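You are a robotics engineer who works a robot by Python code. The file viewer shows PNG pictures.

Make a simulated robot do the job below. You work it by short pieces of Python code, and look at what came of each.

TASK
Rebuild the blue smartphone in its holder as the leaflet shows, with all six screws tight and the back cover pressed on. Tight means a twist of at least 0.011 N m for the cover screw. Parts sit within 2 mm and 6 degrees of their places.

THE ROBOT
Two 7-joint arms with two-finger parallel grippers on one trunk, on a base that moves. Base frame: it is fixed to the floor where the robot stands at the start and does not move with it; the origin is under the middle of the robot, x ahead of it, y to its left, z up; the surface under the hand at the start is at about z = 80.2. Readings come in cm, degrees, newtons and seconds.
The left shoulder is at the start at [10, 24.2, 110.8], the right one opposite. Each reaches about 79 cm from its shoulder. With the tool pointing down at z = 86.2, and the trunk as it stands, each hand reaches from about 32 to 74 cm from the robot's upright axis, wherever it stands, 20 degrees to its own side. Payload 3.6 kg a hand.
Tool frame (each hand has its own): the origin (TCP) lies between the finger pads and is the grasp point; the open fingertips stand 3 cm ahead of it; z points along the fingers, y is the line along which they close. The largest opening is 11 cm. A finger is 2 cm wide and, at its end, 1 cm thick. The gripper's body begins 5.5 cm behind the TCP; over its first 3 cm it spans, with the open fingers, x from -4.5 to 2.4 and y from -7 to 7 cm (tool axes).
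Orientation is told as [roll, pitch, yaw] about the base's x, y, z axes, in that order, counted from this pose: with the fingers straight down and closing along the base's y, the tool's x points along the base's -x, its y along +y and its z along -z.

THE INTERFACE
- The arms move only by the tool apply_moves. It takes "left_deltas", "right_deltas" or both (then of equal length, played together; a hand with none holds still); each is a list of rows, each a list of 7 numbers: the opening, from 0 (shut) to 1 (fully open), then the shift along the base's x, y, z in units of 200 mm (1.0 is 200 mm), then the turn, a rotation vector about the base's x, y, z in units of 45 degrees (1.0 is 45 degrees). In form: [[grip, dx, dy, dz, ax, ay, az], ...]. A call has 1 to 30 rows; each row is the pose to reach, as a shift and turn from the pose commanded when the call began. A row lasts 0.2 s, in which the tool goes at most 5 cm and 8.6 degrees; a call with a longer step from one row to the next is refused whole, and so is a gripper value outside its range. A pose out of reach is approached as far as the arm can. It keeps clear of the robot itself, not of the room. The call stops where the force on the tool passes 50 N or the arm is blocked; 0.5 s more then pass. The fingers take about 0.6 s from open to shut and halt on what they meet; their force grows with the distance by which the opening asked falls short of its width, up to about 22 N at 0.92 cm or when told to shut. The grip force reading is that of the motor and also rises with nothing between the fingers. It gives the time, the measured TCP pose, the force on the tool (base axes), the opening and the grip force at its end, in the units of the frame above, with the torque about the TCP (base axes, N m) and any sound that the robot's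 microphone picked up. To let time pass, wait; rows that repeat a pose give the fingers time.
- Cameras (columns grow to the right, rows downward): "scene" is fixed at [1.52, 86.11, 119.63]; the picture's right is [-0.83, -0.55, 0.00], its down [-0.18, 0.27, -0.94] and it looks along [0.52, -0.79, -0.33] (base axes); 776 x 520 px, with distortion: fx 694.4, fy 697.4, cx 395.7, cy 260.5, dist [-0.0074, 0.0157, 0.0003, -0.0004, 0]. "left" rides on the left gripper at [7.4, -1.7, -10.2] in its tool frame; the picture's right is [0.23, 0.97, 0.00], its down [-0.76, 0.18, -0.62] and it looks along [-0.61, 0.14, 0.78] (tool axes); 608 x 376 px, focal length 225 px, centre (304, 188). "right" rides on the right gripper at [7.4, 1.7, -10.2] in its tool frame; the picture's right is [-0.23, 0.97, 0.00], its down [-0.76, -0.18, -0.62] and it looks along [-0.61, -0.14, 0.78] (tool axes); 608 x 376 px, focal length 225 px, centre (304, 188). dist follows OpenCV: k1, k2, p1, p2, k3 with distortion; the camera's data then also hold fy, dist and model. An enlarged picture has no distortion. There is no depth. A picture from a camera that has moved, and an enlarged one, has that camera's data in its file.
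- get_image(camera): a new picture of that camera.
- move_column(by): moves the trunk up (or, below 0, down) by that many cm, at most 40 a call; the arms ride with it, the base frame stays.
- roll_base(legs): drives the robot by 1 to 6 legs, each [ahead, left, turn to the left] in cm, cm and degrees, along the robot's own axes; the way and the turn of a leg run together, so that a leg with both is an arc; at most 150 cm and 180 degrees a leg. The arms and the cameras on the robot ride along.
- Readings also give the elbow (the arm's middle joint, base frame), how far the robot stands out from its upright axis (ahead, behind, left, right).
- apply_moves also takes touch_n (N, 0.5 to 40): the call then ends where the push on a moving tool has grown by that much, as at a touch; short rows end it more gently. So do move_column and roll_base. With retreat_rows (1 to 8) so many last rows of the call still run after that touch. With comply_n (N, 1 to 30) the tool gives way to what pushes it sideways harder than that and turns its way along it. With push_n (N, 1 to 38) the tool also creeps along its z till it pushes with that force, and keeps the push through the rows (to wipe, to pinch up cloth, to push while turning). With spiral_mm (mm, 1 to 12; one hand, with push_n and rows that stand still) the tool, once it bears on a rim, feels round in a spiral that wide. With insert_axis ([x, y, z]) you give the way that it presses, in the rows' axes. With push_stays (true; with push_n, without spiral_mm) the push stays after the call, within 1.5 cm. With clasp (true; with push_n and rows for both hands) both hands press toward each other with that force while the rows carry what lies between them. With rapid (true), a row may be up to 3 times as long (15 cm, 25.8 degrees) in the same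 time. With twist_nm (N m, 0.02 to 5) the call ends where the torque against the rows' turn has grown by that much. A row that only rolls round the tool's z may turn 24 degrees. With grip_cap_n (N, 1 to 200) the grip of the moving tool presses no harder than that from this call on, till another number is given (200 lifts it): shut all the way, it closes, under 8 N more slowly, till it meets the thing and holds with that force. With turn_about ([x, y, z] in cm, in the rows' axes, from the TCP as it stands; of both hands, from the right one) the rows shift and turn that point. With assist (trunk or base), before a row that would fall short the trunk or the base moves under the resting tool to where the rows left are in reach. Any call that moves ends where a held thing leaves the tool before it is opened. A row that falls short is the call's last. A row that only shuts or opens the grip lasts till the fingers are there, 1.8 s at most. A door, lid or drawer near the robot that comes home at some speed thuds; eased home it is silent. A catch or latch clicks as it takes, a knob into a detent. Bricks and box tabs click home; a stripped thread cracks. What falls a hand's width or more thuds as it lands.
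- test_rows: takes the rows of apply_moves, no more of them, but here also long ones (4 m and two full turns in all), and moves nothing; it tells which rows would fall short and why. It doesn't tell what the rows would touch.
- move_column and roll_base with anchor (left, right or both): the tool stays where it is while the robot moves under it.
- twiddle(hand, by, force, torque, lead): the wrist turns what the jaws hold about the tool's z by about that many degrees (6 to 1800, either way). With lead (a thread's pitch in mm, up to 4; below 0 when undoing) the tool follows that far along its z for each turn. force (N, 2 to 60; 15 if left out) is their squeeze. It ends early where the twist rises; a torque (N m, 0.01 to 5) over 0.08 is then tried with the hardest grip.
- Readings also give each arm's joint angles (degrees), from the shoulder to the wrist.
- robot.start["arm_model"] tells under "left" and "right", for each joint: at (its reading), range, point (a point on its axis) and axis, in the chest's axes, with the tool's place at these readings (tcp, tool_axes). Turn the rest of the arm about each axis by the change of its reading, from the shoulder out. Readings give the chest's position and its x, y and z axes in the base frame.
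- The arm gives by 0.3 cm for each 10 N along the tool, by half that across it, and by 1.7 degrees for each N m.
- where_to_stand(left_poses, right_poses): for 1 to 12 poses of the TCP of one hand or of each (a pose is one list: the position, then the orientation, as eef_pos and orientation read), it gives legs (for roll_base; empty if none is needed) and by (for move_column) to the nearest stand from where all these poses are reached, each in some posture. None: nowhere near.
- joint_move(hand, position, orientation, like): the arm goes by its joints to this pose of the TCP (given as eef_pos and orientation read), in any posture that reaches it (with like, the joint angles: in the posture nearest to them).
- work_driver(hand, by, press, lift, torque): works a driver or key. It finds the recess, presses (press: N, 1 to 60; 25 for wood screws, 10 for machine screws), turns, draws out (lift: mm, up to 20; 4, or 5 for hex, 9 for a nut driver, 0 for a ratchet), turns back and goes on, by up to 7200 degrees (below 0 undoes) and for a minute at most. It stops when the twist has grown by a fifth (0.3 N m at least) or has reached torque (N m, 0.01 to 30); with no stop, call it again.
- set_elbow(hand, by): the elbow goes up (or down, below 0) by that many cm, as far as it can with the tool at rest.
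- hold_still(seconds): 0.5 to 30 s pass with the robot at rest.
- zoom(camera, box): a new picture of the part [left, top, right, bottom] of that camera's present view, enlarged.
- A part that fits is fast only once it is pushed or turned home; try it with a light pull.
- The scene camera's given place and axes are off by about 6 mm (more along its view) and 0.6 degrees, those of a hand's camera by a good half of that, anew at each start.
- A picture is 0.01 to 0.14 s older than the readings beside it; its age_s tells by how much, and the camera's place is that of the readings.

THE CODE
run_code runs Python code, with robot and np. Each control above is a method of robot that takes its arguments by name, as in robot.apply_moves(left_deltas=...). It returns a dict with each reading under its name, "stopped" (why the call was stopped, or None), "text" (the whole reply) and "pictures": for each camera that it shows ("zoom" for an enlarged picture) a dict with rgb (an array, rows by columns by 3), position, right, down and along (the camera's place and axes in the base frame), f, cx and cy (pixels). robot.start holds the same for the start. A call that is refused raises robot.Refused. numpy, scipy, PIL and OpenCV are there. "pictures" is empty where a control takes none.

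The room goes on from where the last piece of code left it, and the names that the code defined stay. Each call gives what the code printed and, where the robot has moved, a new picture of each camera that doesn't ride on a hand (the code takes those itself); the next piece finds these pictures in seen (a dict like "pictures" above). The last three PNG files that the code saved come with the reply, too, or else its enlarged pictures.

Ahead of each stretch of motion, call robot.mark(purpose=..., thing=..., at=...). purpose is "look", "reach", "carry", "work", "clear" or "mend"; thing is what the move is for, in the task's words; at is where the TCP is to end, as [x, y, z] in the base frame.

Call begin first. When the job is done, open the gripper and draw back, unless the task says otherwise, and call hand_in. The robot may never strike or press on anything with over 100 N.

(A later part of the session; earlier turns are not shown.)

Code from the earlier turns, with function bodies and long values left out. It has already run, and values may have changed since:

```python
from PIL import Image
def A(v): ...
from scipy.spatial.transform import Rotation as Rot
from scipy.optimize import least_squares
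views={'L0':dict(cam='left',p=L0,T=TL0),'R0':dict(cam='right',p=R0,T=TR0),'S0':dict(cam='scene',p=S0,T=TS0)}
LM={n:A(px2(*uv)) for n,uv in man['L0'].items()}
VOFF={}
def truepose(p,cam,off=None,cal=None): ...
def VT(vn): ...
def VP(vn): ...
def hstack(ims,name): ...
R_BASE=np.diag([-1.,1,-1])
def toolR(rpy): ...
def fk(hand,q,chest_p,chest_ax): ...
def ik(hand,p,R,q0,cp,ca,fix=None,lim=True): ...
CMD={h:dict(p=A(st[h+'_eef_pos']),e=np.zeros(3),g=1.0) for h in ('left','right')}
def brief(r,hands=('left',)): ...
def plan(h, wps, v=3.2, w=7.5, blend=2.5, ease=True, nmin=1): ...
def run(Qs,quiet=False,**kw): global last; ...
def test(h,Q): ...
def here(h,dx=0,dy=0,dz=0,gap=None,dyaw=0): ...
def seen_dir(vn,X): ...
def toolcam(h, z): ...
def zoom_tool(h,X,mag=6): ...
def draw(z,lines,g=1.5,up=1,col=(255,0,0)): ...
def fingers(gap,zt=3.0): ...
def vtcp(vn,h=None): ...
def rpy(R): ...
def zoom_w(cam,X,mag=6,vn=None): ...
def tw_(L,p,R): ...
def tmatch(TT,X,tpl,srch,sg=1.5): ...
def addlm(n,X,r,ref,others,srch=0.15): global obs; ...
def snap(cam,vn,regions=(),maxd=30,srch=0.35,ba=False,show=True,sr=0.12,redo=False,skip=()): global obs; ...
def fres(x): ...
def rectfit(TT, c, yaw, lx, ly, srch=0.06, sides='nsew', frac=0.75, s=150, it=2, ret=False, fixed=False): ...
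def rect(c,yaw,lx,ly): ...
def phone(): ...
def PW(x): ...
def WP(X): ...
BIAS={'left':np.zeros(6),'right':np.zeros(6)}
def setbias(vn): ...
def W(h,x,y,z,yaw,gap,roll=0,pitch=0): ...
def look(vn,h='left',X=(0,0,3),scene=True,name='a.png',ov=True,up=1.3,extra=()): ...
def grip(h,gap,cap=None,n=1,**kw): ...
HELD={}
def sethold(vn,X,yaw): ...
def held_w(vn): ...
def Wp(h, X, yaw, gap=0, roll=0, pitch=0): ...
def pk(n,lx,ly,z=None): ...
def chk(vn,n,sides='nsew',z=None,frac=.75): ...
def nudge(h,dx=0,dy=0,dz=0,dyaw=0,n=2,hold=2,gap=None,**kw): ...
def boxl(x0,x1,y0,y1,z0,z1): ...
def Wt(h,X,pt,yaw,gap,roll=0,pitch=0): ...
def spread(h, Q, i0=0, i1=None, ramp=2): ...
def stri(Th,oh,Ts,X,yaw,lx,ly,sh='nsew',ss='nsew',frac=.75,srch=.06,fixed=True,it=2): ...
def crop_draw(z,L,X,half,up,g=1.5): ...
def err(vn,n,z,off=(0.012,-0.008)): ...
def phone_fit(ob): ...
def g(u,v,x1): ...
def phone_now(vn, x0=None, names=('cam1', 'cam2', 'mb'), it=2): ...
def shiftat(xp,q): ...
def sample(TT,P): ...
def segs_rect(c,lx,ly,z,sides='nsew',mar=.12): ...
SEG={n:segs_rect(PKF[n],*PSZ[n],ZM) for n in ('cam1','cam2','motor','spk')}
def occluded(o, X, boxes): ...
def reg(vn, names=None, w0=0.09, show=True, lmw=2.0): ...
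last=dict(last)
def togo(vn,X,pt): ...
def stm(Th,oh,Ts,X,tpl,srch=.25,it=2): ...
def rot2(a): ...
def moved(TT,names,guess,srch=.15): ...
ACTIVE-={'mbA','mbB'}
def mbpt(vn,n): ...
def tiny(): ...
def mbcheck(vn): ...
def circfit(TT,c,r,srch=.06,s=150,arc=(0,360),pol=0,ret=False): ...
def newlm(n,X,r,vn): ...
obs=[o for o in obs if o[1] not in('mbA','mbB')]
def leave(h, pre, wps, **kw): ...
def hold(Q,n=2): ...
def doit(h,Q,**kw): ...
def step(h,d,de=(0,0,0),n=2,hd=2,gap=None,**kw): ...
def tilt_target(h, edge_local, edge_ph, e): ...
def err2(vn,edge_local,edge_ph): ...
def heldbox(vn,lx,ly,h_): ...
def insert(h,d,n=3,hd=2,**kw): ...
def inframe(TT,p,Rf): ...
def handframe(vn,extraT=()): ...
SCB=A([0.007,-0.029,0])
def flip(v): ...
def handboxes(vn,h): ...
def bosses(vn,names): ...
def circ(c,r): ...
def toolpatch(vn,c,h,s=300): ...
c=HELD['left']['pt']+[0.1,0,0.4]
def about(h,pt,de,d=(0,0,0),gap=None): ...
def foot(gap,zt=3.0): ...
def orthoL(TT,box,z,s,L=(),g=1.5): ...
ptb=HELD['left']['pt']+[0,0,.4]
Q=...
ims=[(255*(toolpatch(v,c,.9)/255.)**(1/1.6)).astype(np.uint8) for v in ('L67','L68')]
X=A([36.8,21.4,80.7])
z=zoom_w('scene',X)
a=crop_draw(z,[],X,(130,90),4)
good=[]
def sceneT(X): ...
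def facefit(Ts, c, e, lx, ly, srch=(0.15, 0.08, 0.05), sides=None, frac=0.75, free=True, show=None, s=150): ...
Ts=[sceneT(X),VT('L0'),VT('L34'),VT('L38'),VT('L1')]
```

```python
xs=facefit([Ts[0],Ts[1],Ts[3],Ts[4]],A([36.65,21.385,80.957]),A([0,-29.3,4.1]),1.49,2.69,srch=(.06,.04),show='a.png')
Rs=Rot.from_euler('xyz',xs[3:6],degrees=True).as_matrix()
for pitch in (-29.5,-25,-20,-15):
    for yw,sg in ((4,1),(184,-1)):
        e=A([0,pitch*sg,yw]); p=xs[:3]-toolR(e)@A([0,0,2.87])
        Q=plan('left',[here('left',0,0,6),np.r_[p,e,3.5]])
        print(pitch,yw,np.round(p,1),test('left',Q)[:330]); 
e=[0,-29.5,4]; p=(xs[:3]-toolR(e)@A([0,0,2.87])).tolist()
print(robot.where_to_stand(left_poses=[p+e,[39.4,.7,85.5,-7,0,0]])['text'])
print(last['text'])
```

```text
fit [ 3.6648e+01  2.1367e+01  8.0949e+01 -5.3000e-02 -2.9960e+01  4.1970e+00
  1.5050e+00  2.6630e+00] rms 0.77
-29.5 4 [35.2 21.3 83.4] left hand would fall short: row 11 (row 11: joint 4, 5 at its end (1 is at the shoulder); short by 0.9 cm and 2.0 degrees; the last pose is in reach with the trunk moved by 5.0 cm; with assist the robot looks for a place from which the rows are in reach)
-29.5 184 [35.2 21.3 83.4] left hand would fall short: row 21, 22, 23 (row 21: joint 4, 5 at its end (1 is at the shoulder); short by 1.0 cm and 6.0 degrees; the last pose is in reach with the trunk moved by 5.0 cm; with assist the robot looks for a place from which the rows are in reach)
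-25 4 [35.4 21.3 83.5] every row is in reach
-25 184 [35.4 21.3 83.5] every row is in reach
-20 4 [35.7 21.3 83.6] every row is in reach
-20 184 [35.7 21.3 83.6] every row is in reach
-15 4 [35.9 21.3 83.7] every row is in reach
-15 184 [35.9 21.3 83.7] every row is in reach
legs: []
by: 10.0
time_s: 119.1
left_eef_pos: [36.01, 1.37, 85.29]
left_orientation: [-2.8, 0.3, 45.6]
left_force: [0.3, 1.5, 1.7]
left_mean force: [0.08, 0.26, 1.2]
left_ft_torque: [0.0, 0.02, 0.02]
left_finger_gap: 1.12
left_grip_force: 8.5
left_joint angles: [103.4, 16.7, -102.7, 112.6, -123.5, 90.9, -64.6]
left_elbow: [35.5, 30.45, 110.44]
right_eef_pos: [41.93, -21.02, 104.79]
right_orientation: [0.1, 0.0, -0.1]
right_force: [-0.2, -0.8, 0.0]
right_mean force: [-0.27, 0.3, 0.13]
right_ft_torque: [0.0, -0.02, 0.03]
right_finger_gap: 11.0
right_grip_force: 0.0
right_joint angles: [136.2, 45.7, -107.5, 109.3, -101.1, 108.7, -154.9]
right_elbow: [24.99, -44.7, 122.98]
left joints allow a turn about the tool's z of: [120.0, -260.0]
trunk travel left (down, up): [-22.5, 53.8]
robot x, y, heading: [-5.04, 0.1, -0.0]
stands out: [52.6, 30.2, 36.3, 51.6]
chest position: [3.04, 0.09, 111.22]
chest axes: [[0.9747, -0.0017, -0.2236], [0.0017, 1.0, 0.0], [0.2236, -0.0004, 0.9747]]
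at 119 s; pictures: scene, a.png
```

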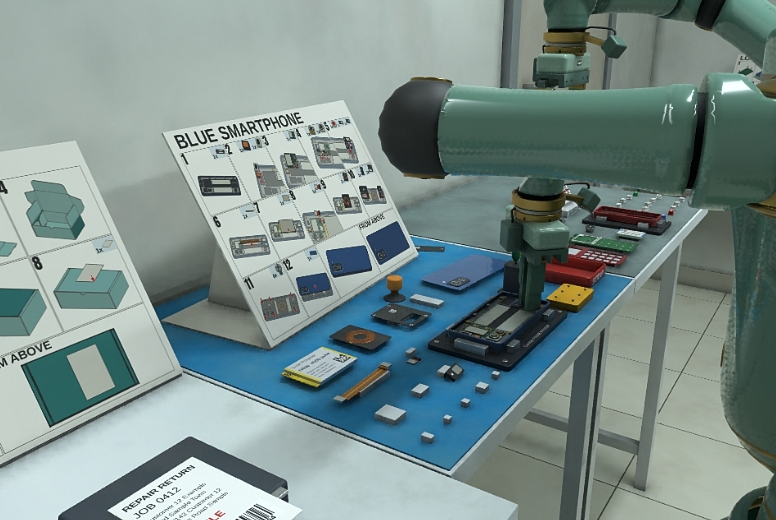

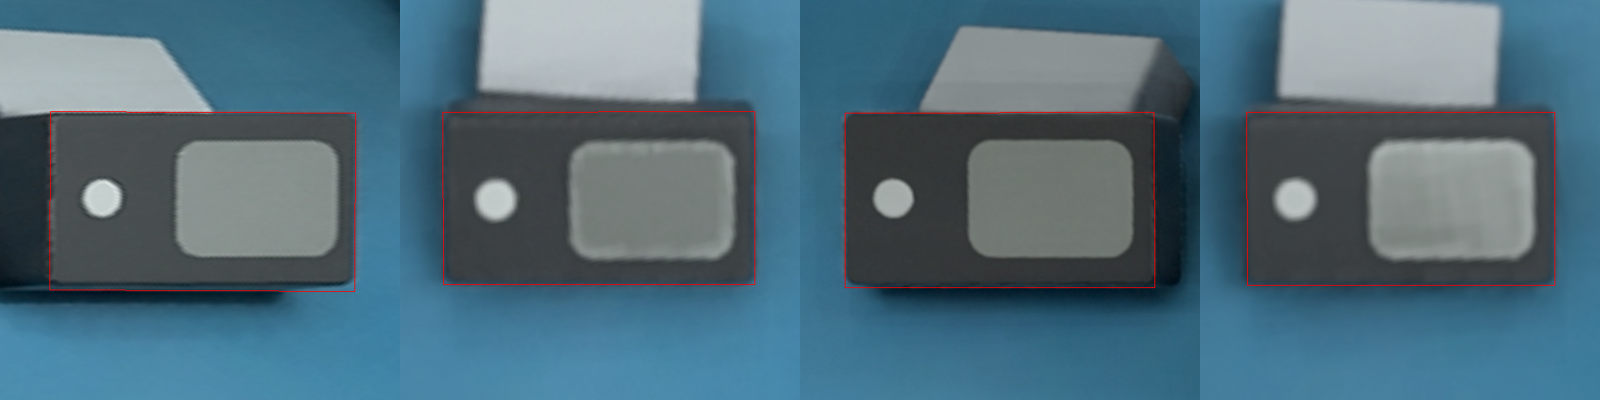

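```python
robot.mark(purpose='clear',thing='vibration motor',at=(CMD['left']['p']+[.3,.3,1.5]).tolist())
grip('left',1.5)
HELD.pop('left'); SEG.pop('motor'); ACTIVE.discard('spk')
SP=xs.copy(); eS=A([0,-25,4.2]); ptS=A([-0.2,0,2.88])
BIAS['left']=A([0.11,-0.05,-0.09,0,0,0.05])
pre=Wt('left',SP[:3],ptS+[0,0,1.1],eS[2],3.6,0,eS[1])
mid=pre.copy(); mid[:3]+=[-0.5,-3,4.0]; 
w0=here('left',1.0,1.5,3.5,gap=2.0)
Q=leave('left',[(.05,.06,.15,1.5),(.2,.22,.7,1.5)],[w0,mid,pre])
Q=spread('left',Q,2,len(Q)-2); Q=hold(Q,2)
print(len(Q),np.round(Q[:,:3].min(0),1))
robot.mark(purpose='reach',thing='speaker',at=pre[:3].tolist())
doit('left',Q,grip_cap_n=200)
snap('left','L69',[((34.5,39,19,24),80.9)])
look('L69',X=(0,0,3.6))
z=zoom_w('scene',PW((-1,-7.5,0))); hstack([crop_draw(z,[],PW((-1,-7.5,-.2)),(200,110),3)],'b.png')
```

```text
t 119.9 stop=None | left p[35.93, 1.35, 85.33] o[-2.9, -0.2, 45.5] F[1.6, 0.2, 1.8] gap 1.51 gf 0.1 left joints allow a turn about the tool's z of: [120.0, -260.0]
15 [34.6  1.3 84.4]
NOT RUN: left hand would fall short: row 10, 11, 12, 13 (row 10: joint 4 at its end (1 is at the shoulder); short by 0.4 cm and 1.0 degrees; the last pose is in reach with the trunk moved by 5.0 cm; with assist the robot looks for a place from which the rows are in reach)
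Traceback (most recent call last):
  File "code113", line 13, in <module>
    doit('left',Q,grip_cap_n=200)
    ~~~~^^^^^^^^^^^^^^^^^^^^^^^^^
  File "code67", line 13, in doit
    if 'every row is in reach' not in t: print('NOT RUN:',t); raise RuntimeError('reach')
                                                              ^^^^^^^^^^^^^^^^^^^^^^^^^^^
RuntimeError: reach
at 120 s; pictures: scene
```

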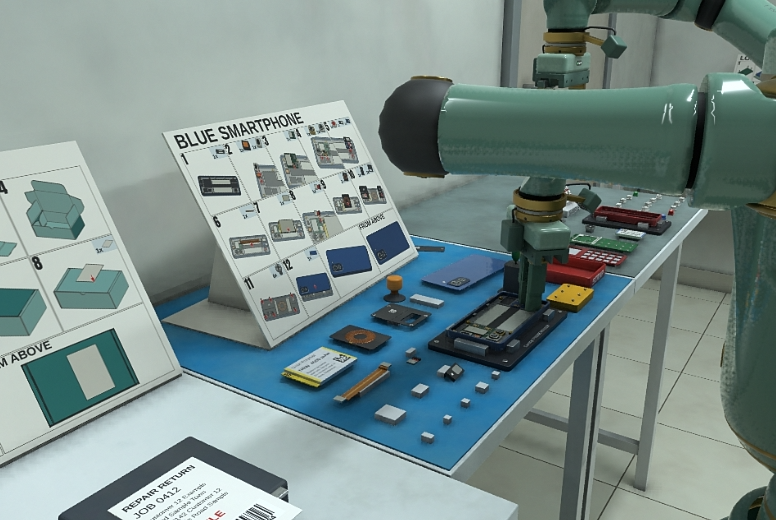

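```python
robot.mark(purpose='clear',thing='vibration motor',at=(CMD['left']['p']+[.3,.3,9]).tolist())
run({'left':A([here('left',.07,.06,.15),here('left',.25,.25,.8)])},grip_cap_n=200)
p0={h:A(last[h+'_eef_pos']) for h in CMD}
last=robot.move_column(by=8); brief(last,('left','right')); print(last['chest position'],last['chest axes'])
for h in CMD: print(h,A(last[h+'_eef_pos'])-p0[h], A(last[h+'_eef_pos'])-CMD[h]['p'])
z=zoom_w('scene',PW((-1,-7.5,0))); hstack([crop_draw(z,[],PW((-1,-7.5,-.2)),(200,110),3)],'b.png')
```

```text
t 120.8 stop=None | left p[36.1, 1.62, 85.99] o[-2.9, -0.4, 45.4] F[-0.8, -0.4, 0.0] gap 1.52 gf 0.1 left joints allow a turn about the tool's z of: [110.0, -260.0]
t 122.3 stop=None | left p[36.37, 1.58, 93.93] o[-3.3, 0.0, 45.4] F[0.0, 0.2, 0.0] gap 1.52 gf 0.0 | right p[42.0, -20.91, 112.79] o[0.1, 0.1, -0.1] F[0.0, -0.1, 0.5] gap 11.0 gf 0.2 
[0.17, 0.01, 119.09] [[0.9895, -0.0017, -0.1446], [0.0017, 1.0, 0.0001], [0.1446, -0.0003, 0.9895]]
left [ 0.27 -0.04  7.94] [0.11826922 0.05090799 7.96859504]
right [0.07 0.12 8.  ] [0.   0.09 7.79]
at 122 s; pictures: scene, b.png
```

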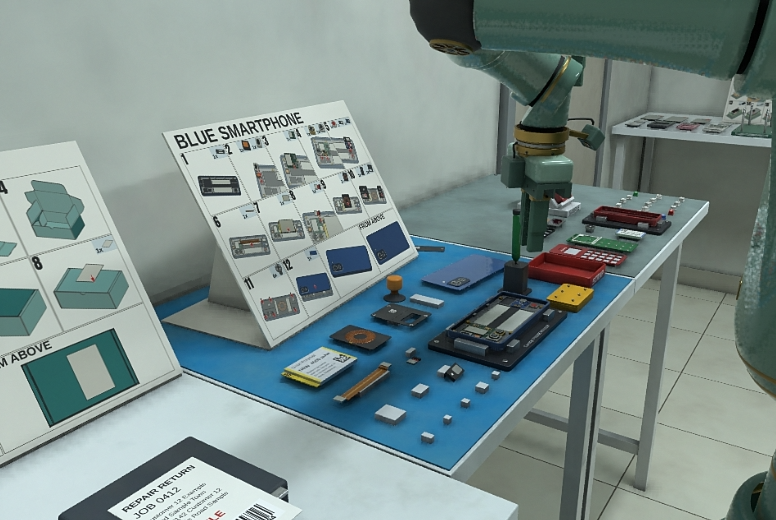

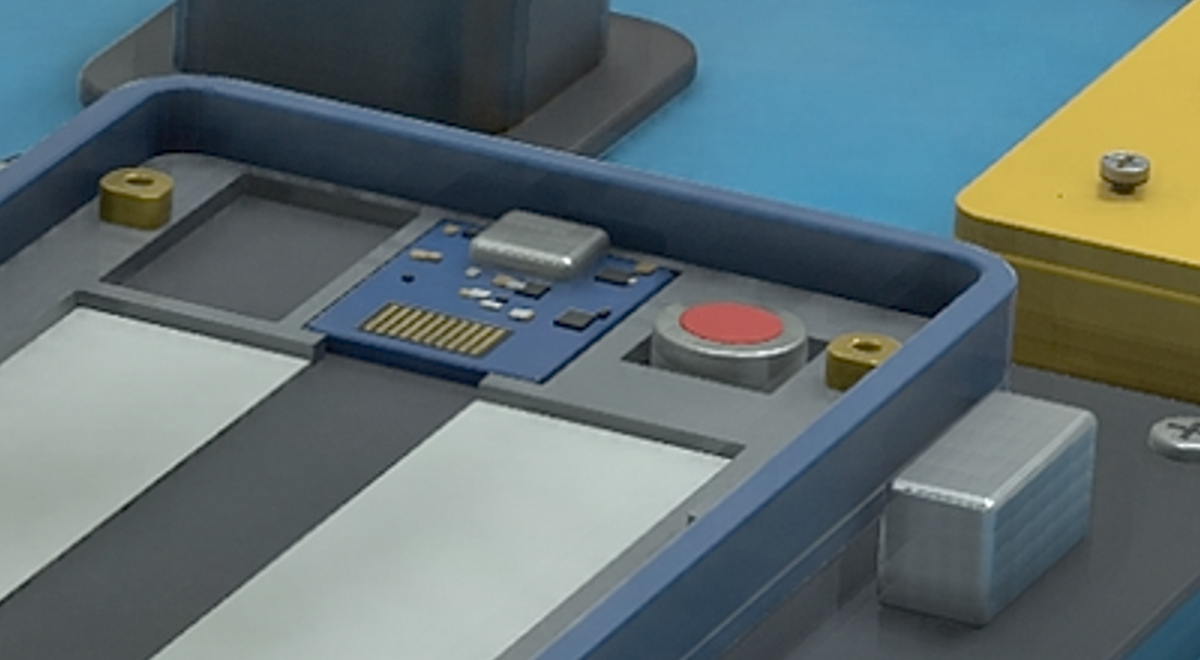

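```python
for h in CMD: CMD[h]['p']=CMD[h]['p']+[0,0,8]
snap('left','L69',[((33,42,-2,16),82.2)])
eS=A([0,-30,4.2]); ptS=A([-0.2,0,2.88])
pre=Wt('left',SP[:3],ptS+[0,0,1.1],eS[2],3.6,0,eS[1])
mid=pre.copy(); mid[:3]+=[-0.6,-1.5,3.0]
Q=plan('left',[mid,pre]); Q=spread('left',Q,0,len(Q)-2); Q=hold(Q,2)
print(len(Q),np.round(Q[:,:3],1)[::2])
robot.mark(purpose='reach',thing='speaker',at=pre[:3].tolist())
doit('left',Q,grip_cap_n=200); print(last['left_joint angles'])
snap('left','L70',[((34.5,39,19,24),80.9)])
look('L70',X=(0,0,3.6))
```

```text
L69 {'HS3': 0.01, 'S1': 0.02, 'lens1': 0.03, 'lens2': 0.02} tcp [36.145  1.589 93.911] [-3.280e+00  3.000e-02  4.528e+01] minus cmd [-0.107  0.06  -0.051]
13 [[36.1  2.5 93.6]
 [35.6  6.6 92.1]
 [35.  11.2 90.3]
 [34.5 15.9 88.6]
 [34.2 20.1 86.3]
 [34.6 21.2 84.2]
 [34.6 21.2 84.2]]
NOT RUN: left hand would fall short: row 9, 10, 11, 12, 13 (row 9: joint 3, 5 at its end (1 is at the shoulder); short by 2.3 cm and 3.0 degrees; another posture of the arm reaches the last pose; with assist the robot looks for a place from which the rows are in reach)
Traceback (most recent call last):
  File "code115", line 9, in <module>
    doit('left',Q,grip_cap_n=200); print(last['left_joint angles'])
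    ~~~~^^^^^^^^^^^^^^^^^^^^^^^^^
  File "code67", line 13, in doit
    if 'every row is in reach' not in t: print('NOT RUN:',t); raise RuntimeError('reach')
                                                              ^^^^^^^^^^^^^^^^^^^^^^^^^^^
RuntimeError: reach
at 122 s; pictures: scene, 1178_zoom.png, 1179_zoom.png, 1180_zoom.png
```

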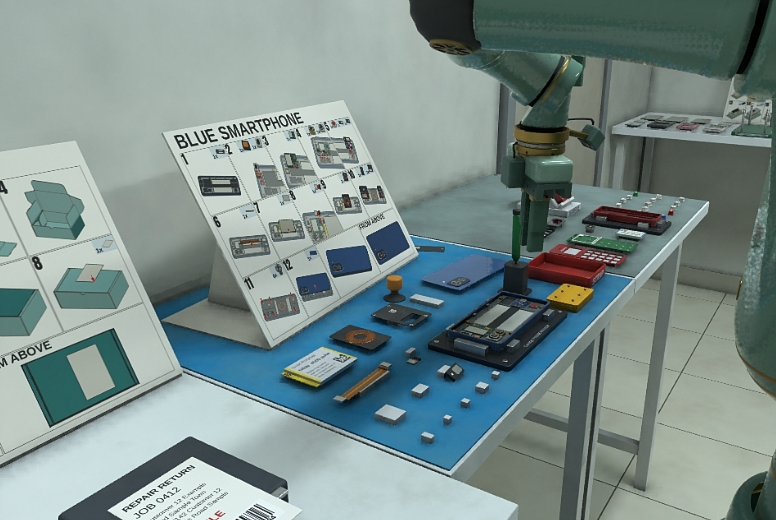

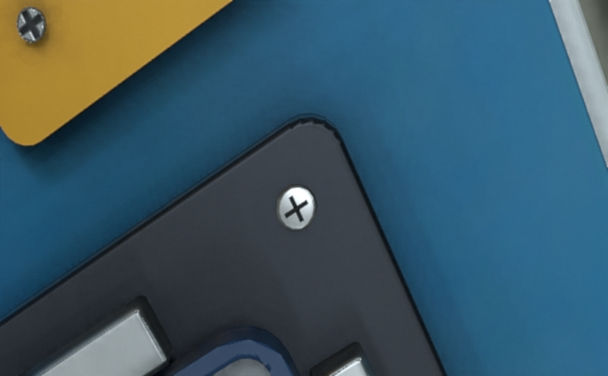

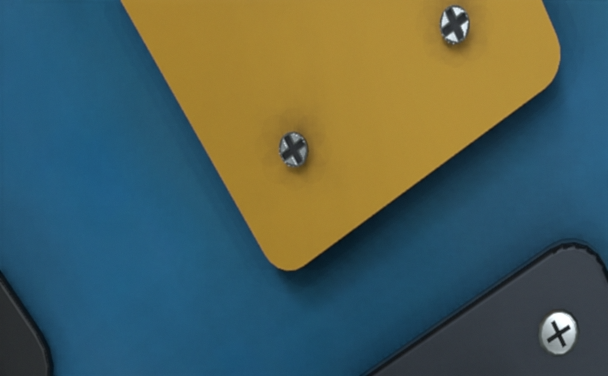

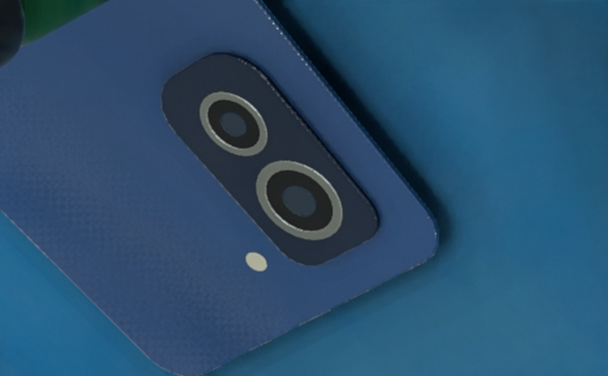

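```python
tiny()
am=robot.start['arm_model']['left']
print([j['range'] for j in am['joints']] if 'joints' in am else am)
print(last['left_joint angles'],last['left_elbow'])
for pitch in (-30,-27,-24,-20):
  for yw,sg in ((4.2,1),(184.2,-1)):
    pre=Wt('left',SP[:3],ptS*[sg,1,1]+[0,0,1.1],yw,3.6,0,pitch*sg); fin=Wt('left',SP[:3],ptS*[sg,1,1],yw,3.6,0,pitch*sg)
    mid=pre.copy(); mid[:3]+=[-0.6,-1.5,3.0]
    Q=plan('left',[mid,pre]); Q=spread('left',Q,0,len(Q)-2); Q=np.r_[Q,[fin]]
    print(pitch,yw,test('left',Q)[:260])
```

```text
{'at': [131.29, 55.09, -74.55, 125.41, -107.51, 141.78, -155.69], 'range': [[-66.0, 170.0], [-23.0, 147.0], [-147.0, 147.0], [2.0, 144.0], [-164.0, 164.0], [-164.0, 164.0], [-172.0, 172.0]], 'point': [[1.93, 17.36, 0.02], [1.93, 24.16, 0.02], [5.95, 31.84, 3.56], [16.56, 48.14, 13.92], [19.13, 40.63, 19.44], [20.92, 22.52, 26.67], [22.14, 22.51, 21.31]], 'axis': [[0.0, -1.0, -0.0001], [-0.6603, -0.0001, 0.751], [-0.4298, -0.82, -0.378], [0.8005, -0.1524, -0.5796], [-0.0913, 0.9248, -0.3693], [0.2349, 0.7901, 0.5661], [-0.2229, 0.0008, 0.9748]], 'slides': [False, False, False, False, False, False, False], 'tcp': [25.15, 22.5, 8.15], 'tool_axes': [[-0.9748, -0.0016, -0.2229], [-0.0014, 1.0, -0.0011], [0.2229, -0.0008, -0.9748]]}
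[105.5, 15.5, -109.0, 107.3, -114.3, 82.3, -66.8] [32.84, 29.55, 121.81]
-30 4.2 left hand would fall short: row 9, 10, 11, 12 (row 9: joint 3, 5 at its end (1 is at the shoulder); short by 2.3 cm and 3.0 degrees; another posture of the arm reaches the last pose; with assist the robot looks for a place from which the rows are in reach)
-30 184.2 left hand would fall short: row 19, 20, 21, 22, 23, 24 (row 19: joint 3, 5 at its end (1 is at the shoulder); short by 0.6 cm and 4.0 degrees; another posture of the arm reaches the last pose; with assist the robot looks for a place from which the rows are in 
-27 4.2 left hand would fall short: row 9, 10, 11, 12 (row 9: joint 3, 5 at its end (1 is at the shoulder); short by 0.7 cm and 1.0 degrees; another posture of the arm reaches the last pose; with assist the robot looks for a place from which the rows are in reach)
-27 184.2 left hand would fall short: row 21, 22, 23, 24 (row 21: joint 3, 5 at its end (1 is at the shoulder); short by 0.8 cm and 2.0 degrees; another posture of the arm reaches the last pose; with assist the robot looks for a place from which the rows are in reach)
-24 4.2 every row is in reach
-24 184.2 every row is in reach
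-20 4.2 every row is in reach
-20 184.2 every row is in reach
at 122 s; pictures: scene, n.png
```

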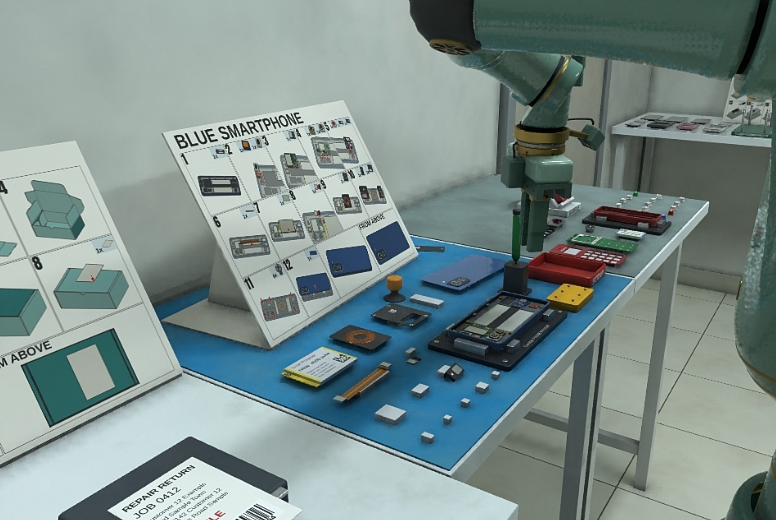

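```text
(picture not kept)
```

```python
tiny()
q0=A(last['left_joint angles']); cp=last['chest position']; ca=last['chest axes']
for pitch in (-30,-24,-20):
    pre=Wt('left',SP[:3],ptS,4.2,3.6,0,pitch)
    print('pitch',pitch)
    q=q0.copy()
    for ez in (130,127,124,121,118,115,112,109,106,103,100):
        q,er=ik('left',pre[:3],toolR(pre[3:6]),q,cp,ca,fix=ez,lim=False); print(ez,np.round(q),round(er,2),np.round(fk('left',q,cp,ca)[2][3],1))
```

```text
pitch -30
130 [ 123.   -8. -176.  131. -185.   53.   -9.] 0.99 [ 31.4  19.7 129.2]
127 [ 119.    8. -168.  130. -180.   60.  -32.] 0.0 [ 32.2  27.6 127. ]
124 [ 114.   23. -157.  130. -177.   67.  -55.] 0.0 [ 31.   35.3 124. ]
121 [ 108.   33. -149.  130. -176.   73.  -69.] 0.0 [ 29.2  39.8 121. ]
118 [ 101.   40. -140.  130. -177.   78.  -81.] 0.0 [ 27.3  42.9 118. ]
115 [  93.   46. -130.  130. -179.   82.  -91.] 0.0 [ 25.2  45.1 115. ]
112 [  84.   50. -118.  130. -181.   87. -101.] 0.0 [ 23.   46.6 112. ]
109 [  72.   53. -105.  130. -184.   91. -110.] 0.0 [ 20.7  47.4 109. ]
106 [  60.   54.  -91.  130. -187.   95. -119.] 0.0 [ 18.3  47.8 106. ]
103 [  47.   53.  -76.  130. -190.   98. -129.] 0.0 [ 15.8  47.5 103. ]
100 [  35.   51.  -62.  130. -194.  102. -138.] 0.0 [ 13.2  46.6 100. ]
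pitch -24
130 [ 124.   -7. -177.  128. -183.   42.   -7.] 0.26 [ 31.2  20.2 129.8]
127 [ 119.   17. -162.  128. -167.   53.  -48.] 0.0 [ 31.3  32.3 127. ]
124 [ 114.   28. -153.  128. -164.   60.  -65.] 0.0 [ 29.9  37.8 124. ]
121 [ 108.   37. -144.  128. -164.   67.  -78.] 0.0 [ 28.3  41.3 121. ]
118 [ 101.   43. -135.  128. -166.   73.  -89.] 0.0 [ 26.5  43.9 118. ]
115 [  93.   48. -125.  128. -168.   79.  -98.] 0.0 [ 24.6  45.7 115. ]
112 [  83.   51. -113.  128. -171.   85. -107.] 0.0 [ 22.7  46.8 112. ]
109 [  72.   53. -100.  128. -174.   90. -116.] 0.0 [ 20.6  47.5 109. ]
106 [  60.   54.  -86.  128. -178.   95. -125.] 0.0 [ 18.5  47.6 106. ]
103 [  48.   52.  -72.  128. -182.  100. -134.] 0.0 [ 16.3  47.2 103. ]
100 [  37.   49.  -60.  128. -187.  105. -143.] 0.0 [ 14.1  46.2 100. ]
pitch -20
130 [ 124.    1. -172.  126. -172.   36.  -21.] 0.0 [ 31.4  24.2 130. ]
127 [ 119.   20. -159.  126. -157.   48.  -57.] 0.0 [ 30.7  34.1 127. ]
124 [ 114.   31. -151.  126. -155.   57.  -73.] 0.0 [ 29.4  38.8 124. ]
121 [ 108.   38. -142.  126. -156.   64.  -84.] 0.0 [ 27.8  42.  121. ]
118 [ 101.   44. -132.  126. -158.   71.  -94.] 0.0 [ 26.2  44.2 118. ]
115 [  92.   48. -122.  126. -161.   78. -103.] 0.0 [ 24.4  45.8 115. ]
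112 [  82.   52. -110.  126. -164.   84. -112.] 0.0 [ 22.6  46.9 112. ]
109 [  71.   53.  -97.  126. -168.   90. -120.] 0.0 [ 20.7  47.4 109. ]
106 [  60.   53.  -83.  126. -172.   96. -128.] 0.0 [ 18.8  47.4 106. ]
103 [  48.   52.  -70.  126. -177.  102. -137.] 0.0 [ 16.8  46.9 103. ]
100 [  38.   48.  -58.  126. -183.  108. -147.] 0.0 [ 14.7  45.8 100. ]
at 122 s; pictures: n.png
```

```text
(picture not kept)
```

```python
eS=A([0,-23,4.2]); ptS=A([-0.3,0,2.87])
pre=Wt('left',SP[:3],ptS+[0,0,1.1],eS[2],3.6,0,eS[1])
mid=pre.copy(); mid[:3]+=[-0.4,-1.5,3.0]
Q=plan('left',[mid,pre]); Q=spread('left',Q,0,len(Q)-2); Q=hold(Q,2)
robot.mark(purpose='reach',thing='speaker',at=pre[:3].tolist())
doit('left',Q,grip_cap_n=200); print(last['left_joint angles'])
snap('left','L70',[((34.5,39,19,24),80.9)])
def rect3(x,lx=None,ly=None,dz=0):
    R=Rot.from_euler('xyz',x[3:6],degrees=True).as_matrix(); return x[:3]+(rect((0,0,dz),0,lx or x[6],ly or x[7]))@R.T
look('L70',X=(0,0,3.6),extra=[rect3(SP)])
```

```text
t 125.0 stop=None | left p[34.85, 21.26, 84.47] o[0.1, -22.9, 3.9] F[-0.4, 0.4, 0.0] gap 3.55 gf 0.2 left joints allow a turn about the tool's z of: [90.0, -260.0]
[102.7, 43.9, -134.8, 130.0, -163.6, 73.8, -90.4]
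L70 {'HS2': 0.04, 'P3': 0.03, 'P4': 0.06, 'batQ': 0.09} tcp [34.791 21.279 84.517] [-1.000e-02 -2.294e+01  3.800e+00] minus cmd [-0.144  0.095  0.121]
at 125 s; pictures: scene, a.png
```

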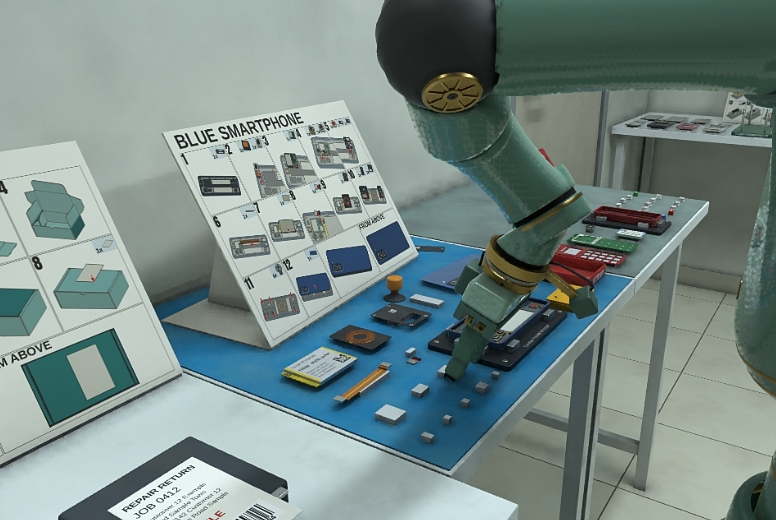

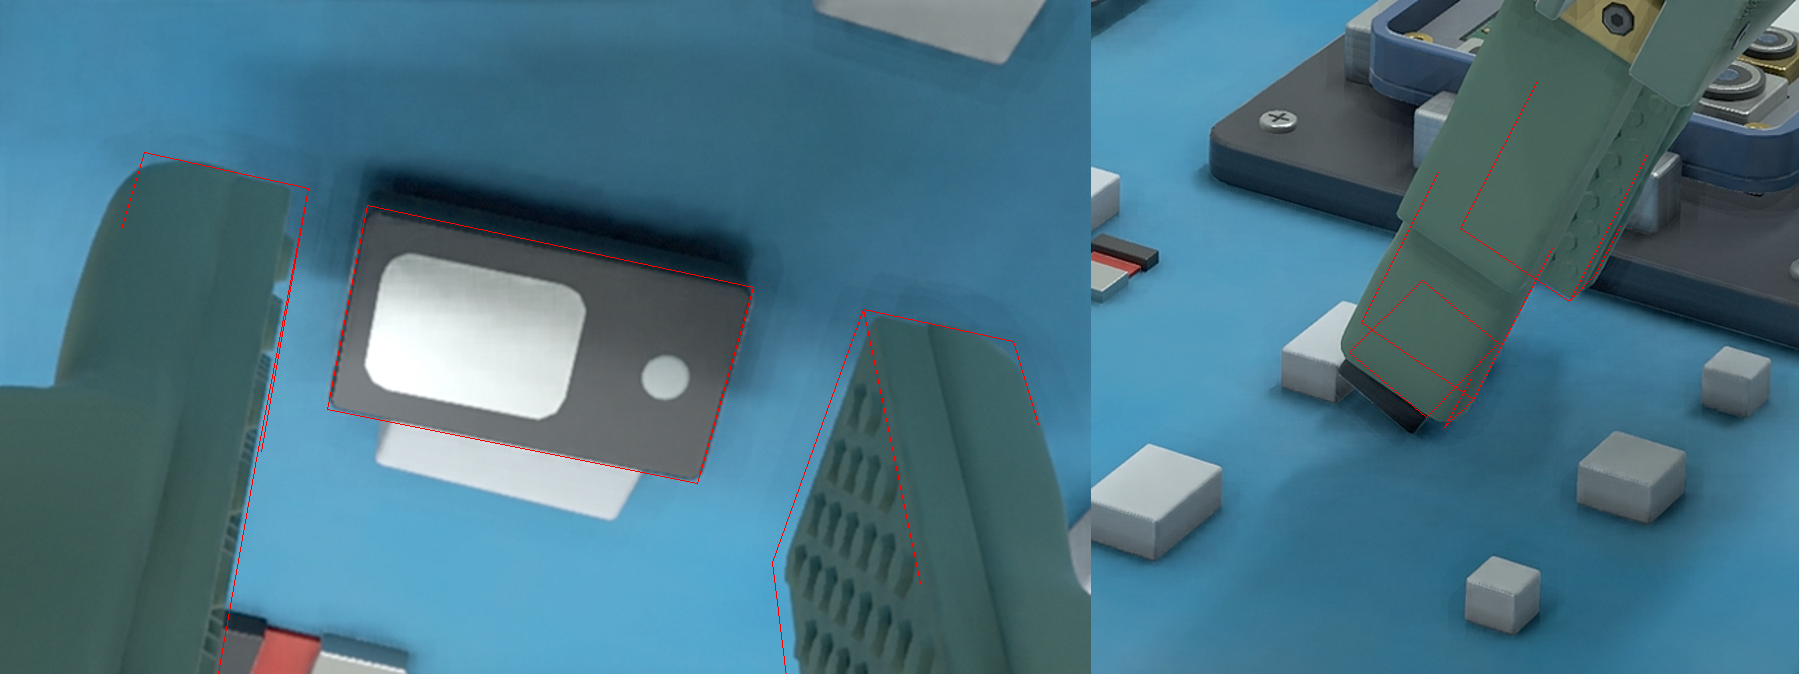

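```python
SP=facefit([VT('L70'),Ts[0],Ts[1],Ts[3]],SP[:3],SP[3:6],1.48,2.68,srch=(.05,.04))
d=togo('L70',SP[:3],ptS)
step('left',d+[0,0,.03],de=(0,0,.3),n=3,hd=3,gap=3.2)
snap('left','L71',[((34.5,39,19,24),80.9)])
togo('L71',SP[:3],ptS)
look('L71',X=(0,0,3),extra=[rect3(SP)])
```

```text
fit [ 36.656  21.369  80.955  -0.269 -28.82    4.315   1.479   2.675] rms 1.02
in tool [-0.331 -0.032  4.008] to go [ 4.730e-01 -1.000e-03 -1.036e+00]
t 126.3 stop=None | left p[35.29, 21.36, 83.48] o[0.0, -22.8, 4.5] F[0.1, -0.4, -0.4] gap 3.18 gf 0.1 left joints allow a turn about the tool's z of: [90.0, -260.0]
L71 {'P3': 0.07, 'P4': 0.09} tcp [35.322 21.312 83.404] [  0.09 -22.82   4.33] minus cmd [-0.086  0.13   0.014]
in tool [-0.281 -0.048  2.775] to go [-0.051 -0.052  0.081]
at 126 s; pictures: scene, a.png
```

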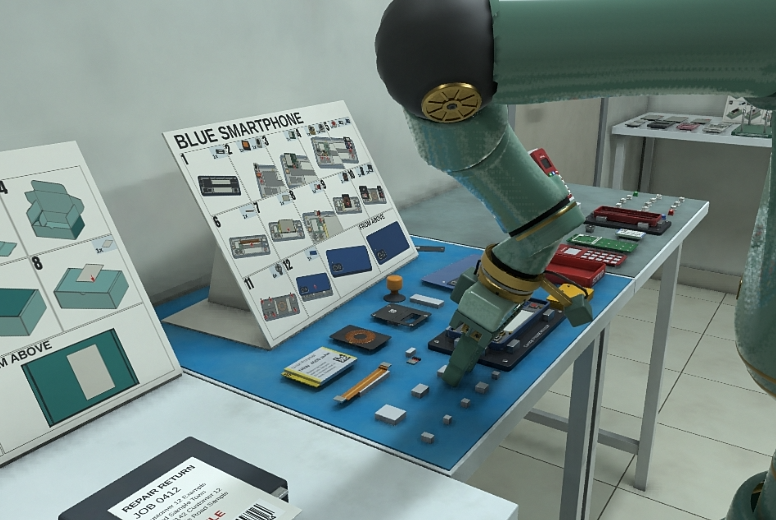

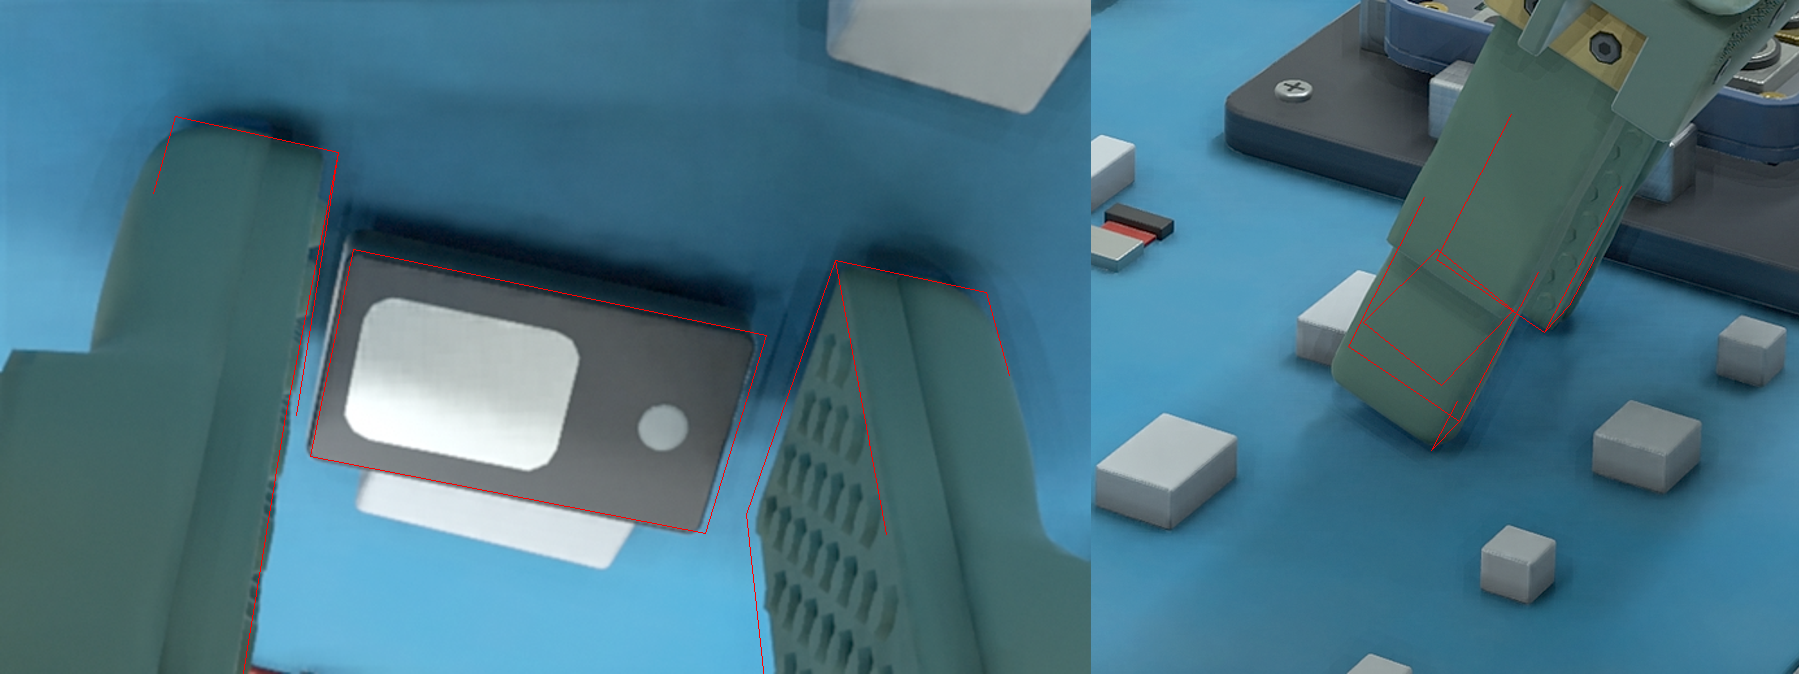

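```python
def regrect(vn,rects,prior=None,sp=.06,show=True):
    # refine a view on known 3D rectangles (x=[c,rpy,lx,ly], sides) plus its landmarks
    v=views[vn]; h=v['cam']; x0=np.zeros(6) if prior is None else A(prior); 
    D={n:d for vv,n,d in obs if vv==vn}; XL=A([LM[n] for n in D]).reshape(-1,3); dl=A([D[n] for n in D]).reshape(-1,3)
    for w in (.12,.05):
        ob=[]
        for x,sd in rects:
            Rf=Rot.from_euler('xyz',x[3:6],degrees=True).as_matrix(); y,er=rectfit(inframe(VT(vn),x[:3],Rf),(0,0,0),0,x[6],x[7],srch=w,sides=sd); q=rect((y[0],y[1],0),*y[2:])
            for nm,(i,j) in dict(n=(0,1),e=(1,2),s=(2,3),w=(3,0)).items():
                if nm in sd:
                    for u in (.15,.85): ob.append((x,Rf,seen_dir(vn,x[:3]+Rf@(q[i]+(q[j]-q[i])*u)),nm))
        def res(z):
            o,R=truepose(v['p'],h,z); r=[]
            for x,Rf,d,nm in ob:
                ol=Rf.T@(o-x[:3]); dd=Rf.T@(R@d); P=ol-dd*ol[2]/dd[2]
                r.append({'n':P[0]-x[6]/2,'s':-P[0]-x[6]/2,'w':P[1]-x[7]/2,'e':-P[1]-x[7]/2}[nm]/.01)
            w_=(XL-o)@R; el=np.cross(w_,dl)/(0.008+np.linalg.norm(w_,axis=1)[:,None]*.0003)
            return np.r_[r,el.ravel(),(z[:3]-x0[:3])/sp,(z[3:]-x0[3:])/np.radians(.12)]
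        VOFF[vn]=least_squares(res,VOFF[vn],x_scale=[.1,.1,.1,.002,.002,.002],loss='soft_l1').x
    p_,R_=vtcp(vn)
    if show: print(vn,'tcp',np.round(p_,3),np.round(rpy(R_),2),'minus cmd',np.round(p_-v['cmd'][h][0],3))
regrect('L70',[(SP,'nsew')]); togo('L70',SP[:3],ptS)
regrect('L71',[(SP,'nsew')],prior=VOFF['L70']); d=togo('L71',SP[:3],ptS); tiny()
```

```text
L70 tcp [34.794 21.281 84.513] [-2.000e-02 -2.295e+01  3.790e+00] minus cmd [-0.141  0.098  0.117]
in tool [-0.329 -0.034  4.003] to go [ 0.47  -0.003 -1.032]
L71 tcp [35.241 21.344 83.426] [ 2.00e-02 -2.28e+01  4.35e+00] minus cmd [-0.167  0.162  0.036]
in tool [-0.345 -0.084  2.825] to go [ 0.03  -0.082  0.059]
at 126 s; pictures: n.png
```

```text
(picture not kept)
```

```python
step('left',(0.0,-0.06,0.04),n=1,hd=0)
grip('left',0,cap=5)
snap('left','L72',[((34.5,39,19,24),80.9)])
VOFF['L72']=VOFF['L71'].copy()
look('L72',X=(0,0,3),extra=[rect3(SP)])
```

```text
t 126.8 stop=None | left p[35.31, 21.17, 83.38] o[0.0, -22.8, 4.4] F[1.2, -0.2, -0.4] gap 3.18 gf 0.1 left joints allow a turn about the tool's z of: [90.0, -260.0]
t 128.0 stop=None | left p[35.42, 21.11, 83.3] o[-0.1, -22.8, 4.5] F[0.0, 0.1, -0.2] gap 2.67 gf 6.2 left joints allow a turn about the tool's z of: [90.0, -260.0]
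L72 {'HS2': 0.01, 'P3': 0.04, 'P4': 0.02} tcp [35.306 21.182 83.47 ] [ -0.17 -22.87   4.39] minus cmd [-0.102  0.06   0.04 ]
at 128 s; pictures: scene, a.png
```

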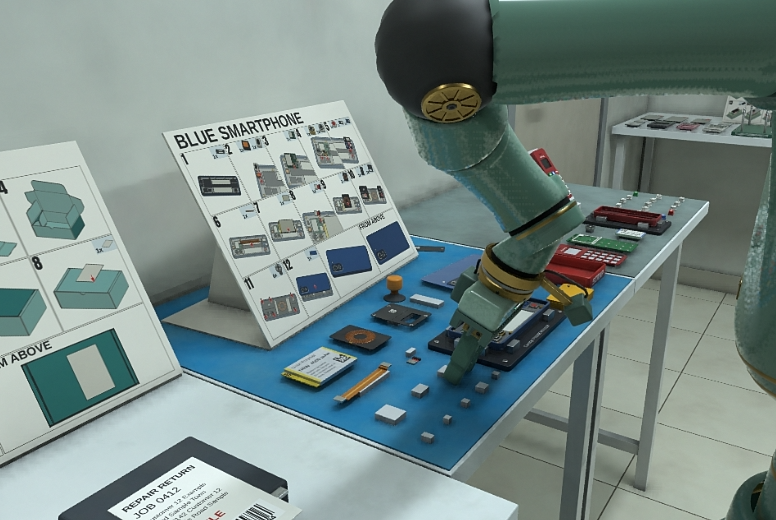

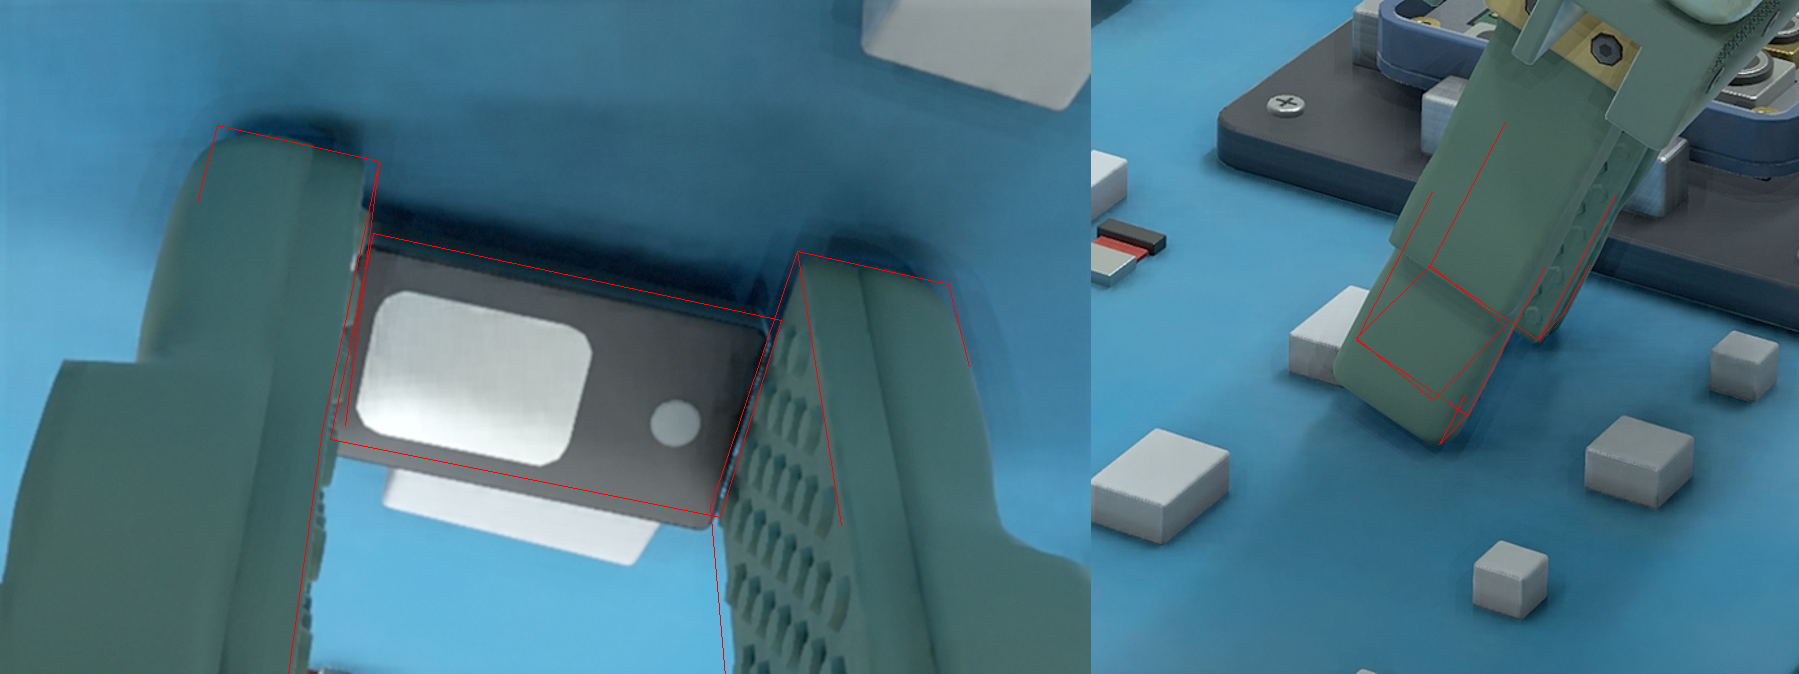

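```python
def Rm(e): return Rot.from_euler('xyz',e,degrees=True).as_matrix()
def partT(vn,x): return inframe(VT(vn),x[:3],Rm(x[3:6]))
for v in ('L70','L71'):
    T_=partT(v,SP); print(rectfit(T_,(0,-.45,0),0,1.02,1.42,srch=.1,frac=.55),circfit(T_,(0,.91,0),.17,srch=.08))
FE={}
T_=partT('L71',SP); m,_=rectfit(T_,(0,-.45,0),0,1.02,1.42,srch=.1,frac=.55); cc,rr,_,_=circfit(T_,(0,.91,0),.17,srch=.08)
FE['spk']=[('r',m[:2],m[3],m[4],'nsew',.55),('c',cc[:2],rr),('r',A([0,0.]),SP[6],SP[7],'ns',.6)]
def featfit(Tlist,x0,feats,srch=(.15,.06,.04),se=1.5,sz=.15):
    # 6-dof pose of a flat part from its rectangles and dots
    x=A(x0[:6],dtype=float).copy() if False else np.array(x0[:6],float)
    for w in srch:
        R=Rm(x[3:6]); ob=[]
        for T in Tlist:
            TT=inframe(T,x[:3],R); o=A(T[0]['position']); wt=1/(.003+.0002*np.linalg.norm(o-x[:3]))
            for f in feats:
                zf=f[1][2] if len(f[1])>2 else 0
                if f[0]=='c':
                    c_,r_,er,k=circfit(TT,(f[1][0],f[1][1],zf),f[2],srch=min(w,f[2]*.8)); d=x[:3]+R@c_-o
                    ob+=[(o,d,0,f[1][0],zf,wt),(o,d,1,f[1][1],zf,wt)]
                else:
                    y,er=rectfit(TT,(f[1][0],f[1][1],zf),0,f[2],f[3],srch=w,sides=f[4],frac=f[5]); q=rect((y[0],y[1],zf),*y[2:])
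                    for nm,(i,j,ax,val) in dict(n=(0,1,0,f[1][0]+f[2]/2),e=(1,2,1,f[1][1]-f[3]/2),s=(2,3,0,f[1][0]-f[2]/2),w=(3,0,1,f[1][1]+f[3]/2)).items():
                        if nm in f[4]:
                            for u in (.2,.8): ob.append((o,x[:3]+R@(q[i]+(q[j]-q[i])*u)-o,ax,val,zf,wt))
        def res(y):
            R=Rm(y[3:6]); r=[]
            for o,d,ax,val,zf,wt in ob:
                ol=R.T@(o-y[:3]); dl=R.T@d; r.append(wt*((ol-dl*(ol[2]-zf)/dl[2])[ax]-val))
            return np.r_[r,(y[3:5]-x0[3:5])/se,(y[:3]-x0[:3])/A([1,1,sz])]
        so=least_squares(res,x,loss='soft_l1'); x=so.x
    return x,round(float(np.sqrt(np.mean(so.fun**2))),2)
def inhand(vn,x):
    p,R=vtcp(vn); return R.T@(x[:3]-p),R.T@Rm(x[3:6])
def fromhand(vn,H=None):
    H=H or HELD[views[vn]['cam']]; p,R=vtcp(vn); return np.r_[p+R@H['pt'],Rot.from_matrix(R@H['R']).as_euler('xyz',degrees=True)]
x,e=featfit([VT('L72')],SP+[.08,-.05,0,0,0,0,0,0],FE['spk'],se=.7); print(np.round(x,3),e)
pt,Rh=inhand('L72',x); print(np.round(pt,3),np.round(Rot.from_matrix(R_BASE@Rh).as_euler('xyz',degrees=True),2)); tiny()
```

```text
(array([-3.53143402e-04, -4.44365604e-01,  2.64618130e-01,  1.02098314e+00,
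        1.40825127e+00]), np.float64(0.0007314877695560607)) (array([0.00780945, 0.90490541, 0.        ]), np.float64(0.1637968417368376), 0.0008808604181695379, 60)
(array([ 3.73164143e-04, -4.46812084e-01,  2.20617686e-01,  1.02171513e+00,
        1.40843836e+00]), np.float64(0.0005515254082864574)) (array([0.00897284, 0.90302179, 0.        ]), np.float64(0.16275391292317415), 0.0008442983889374311, 60)
[ 36.609  21.287  81.122  -0.11  -28.898   4.261] 0.33
[-0.286 -0.017  2.82 ] [ 0.11 -5.99 -0.14]
at 128 s; pictures: n.png
```

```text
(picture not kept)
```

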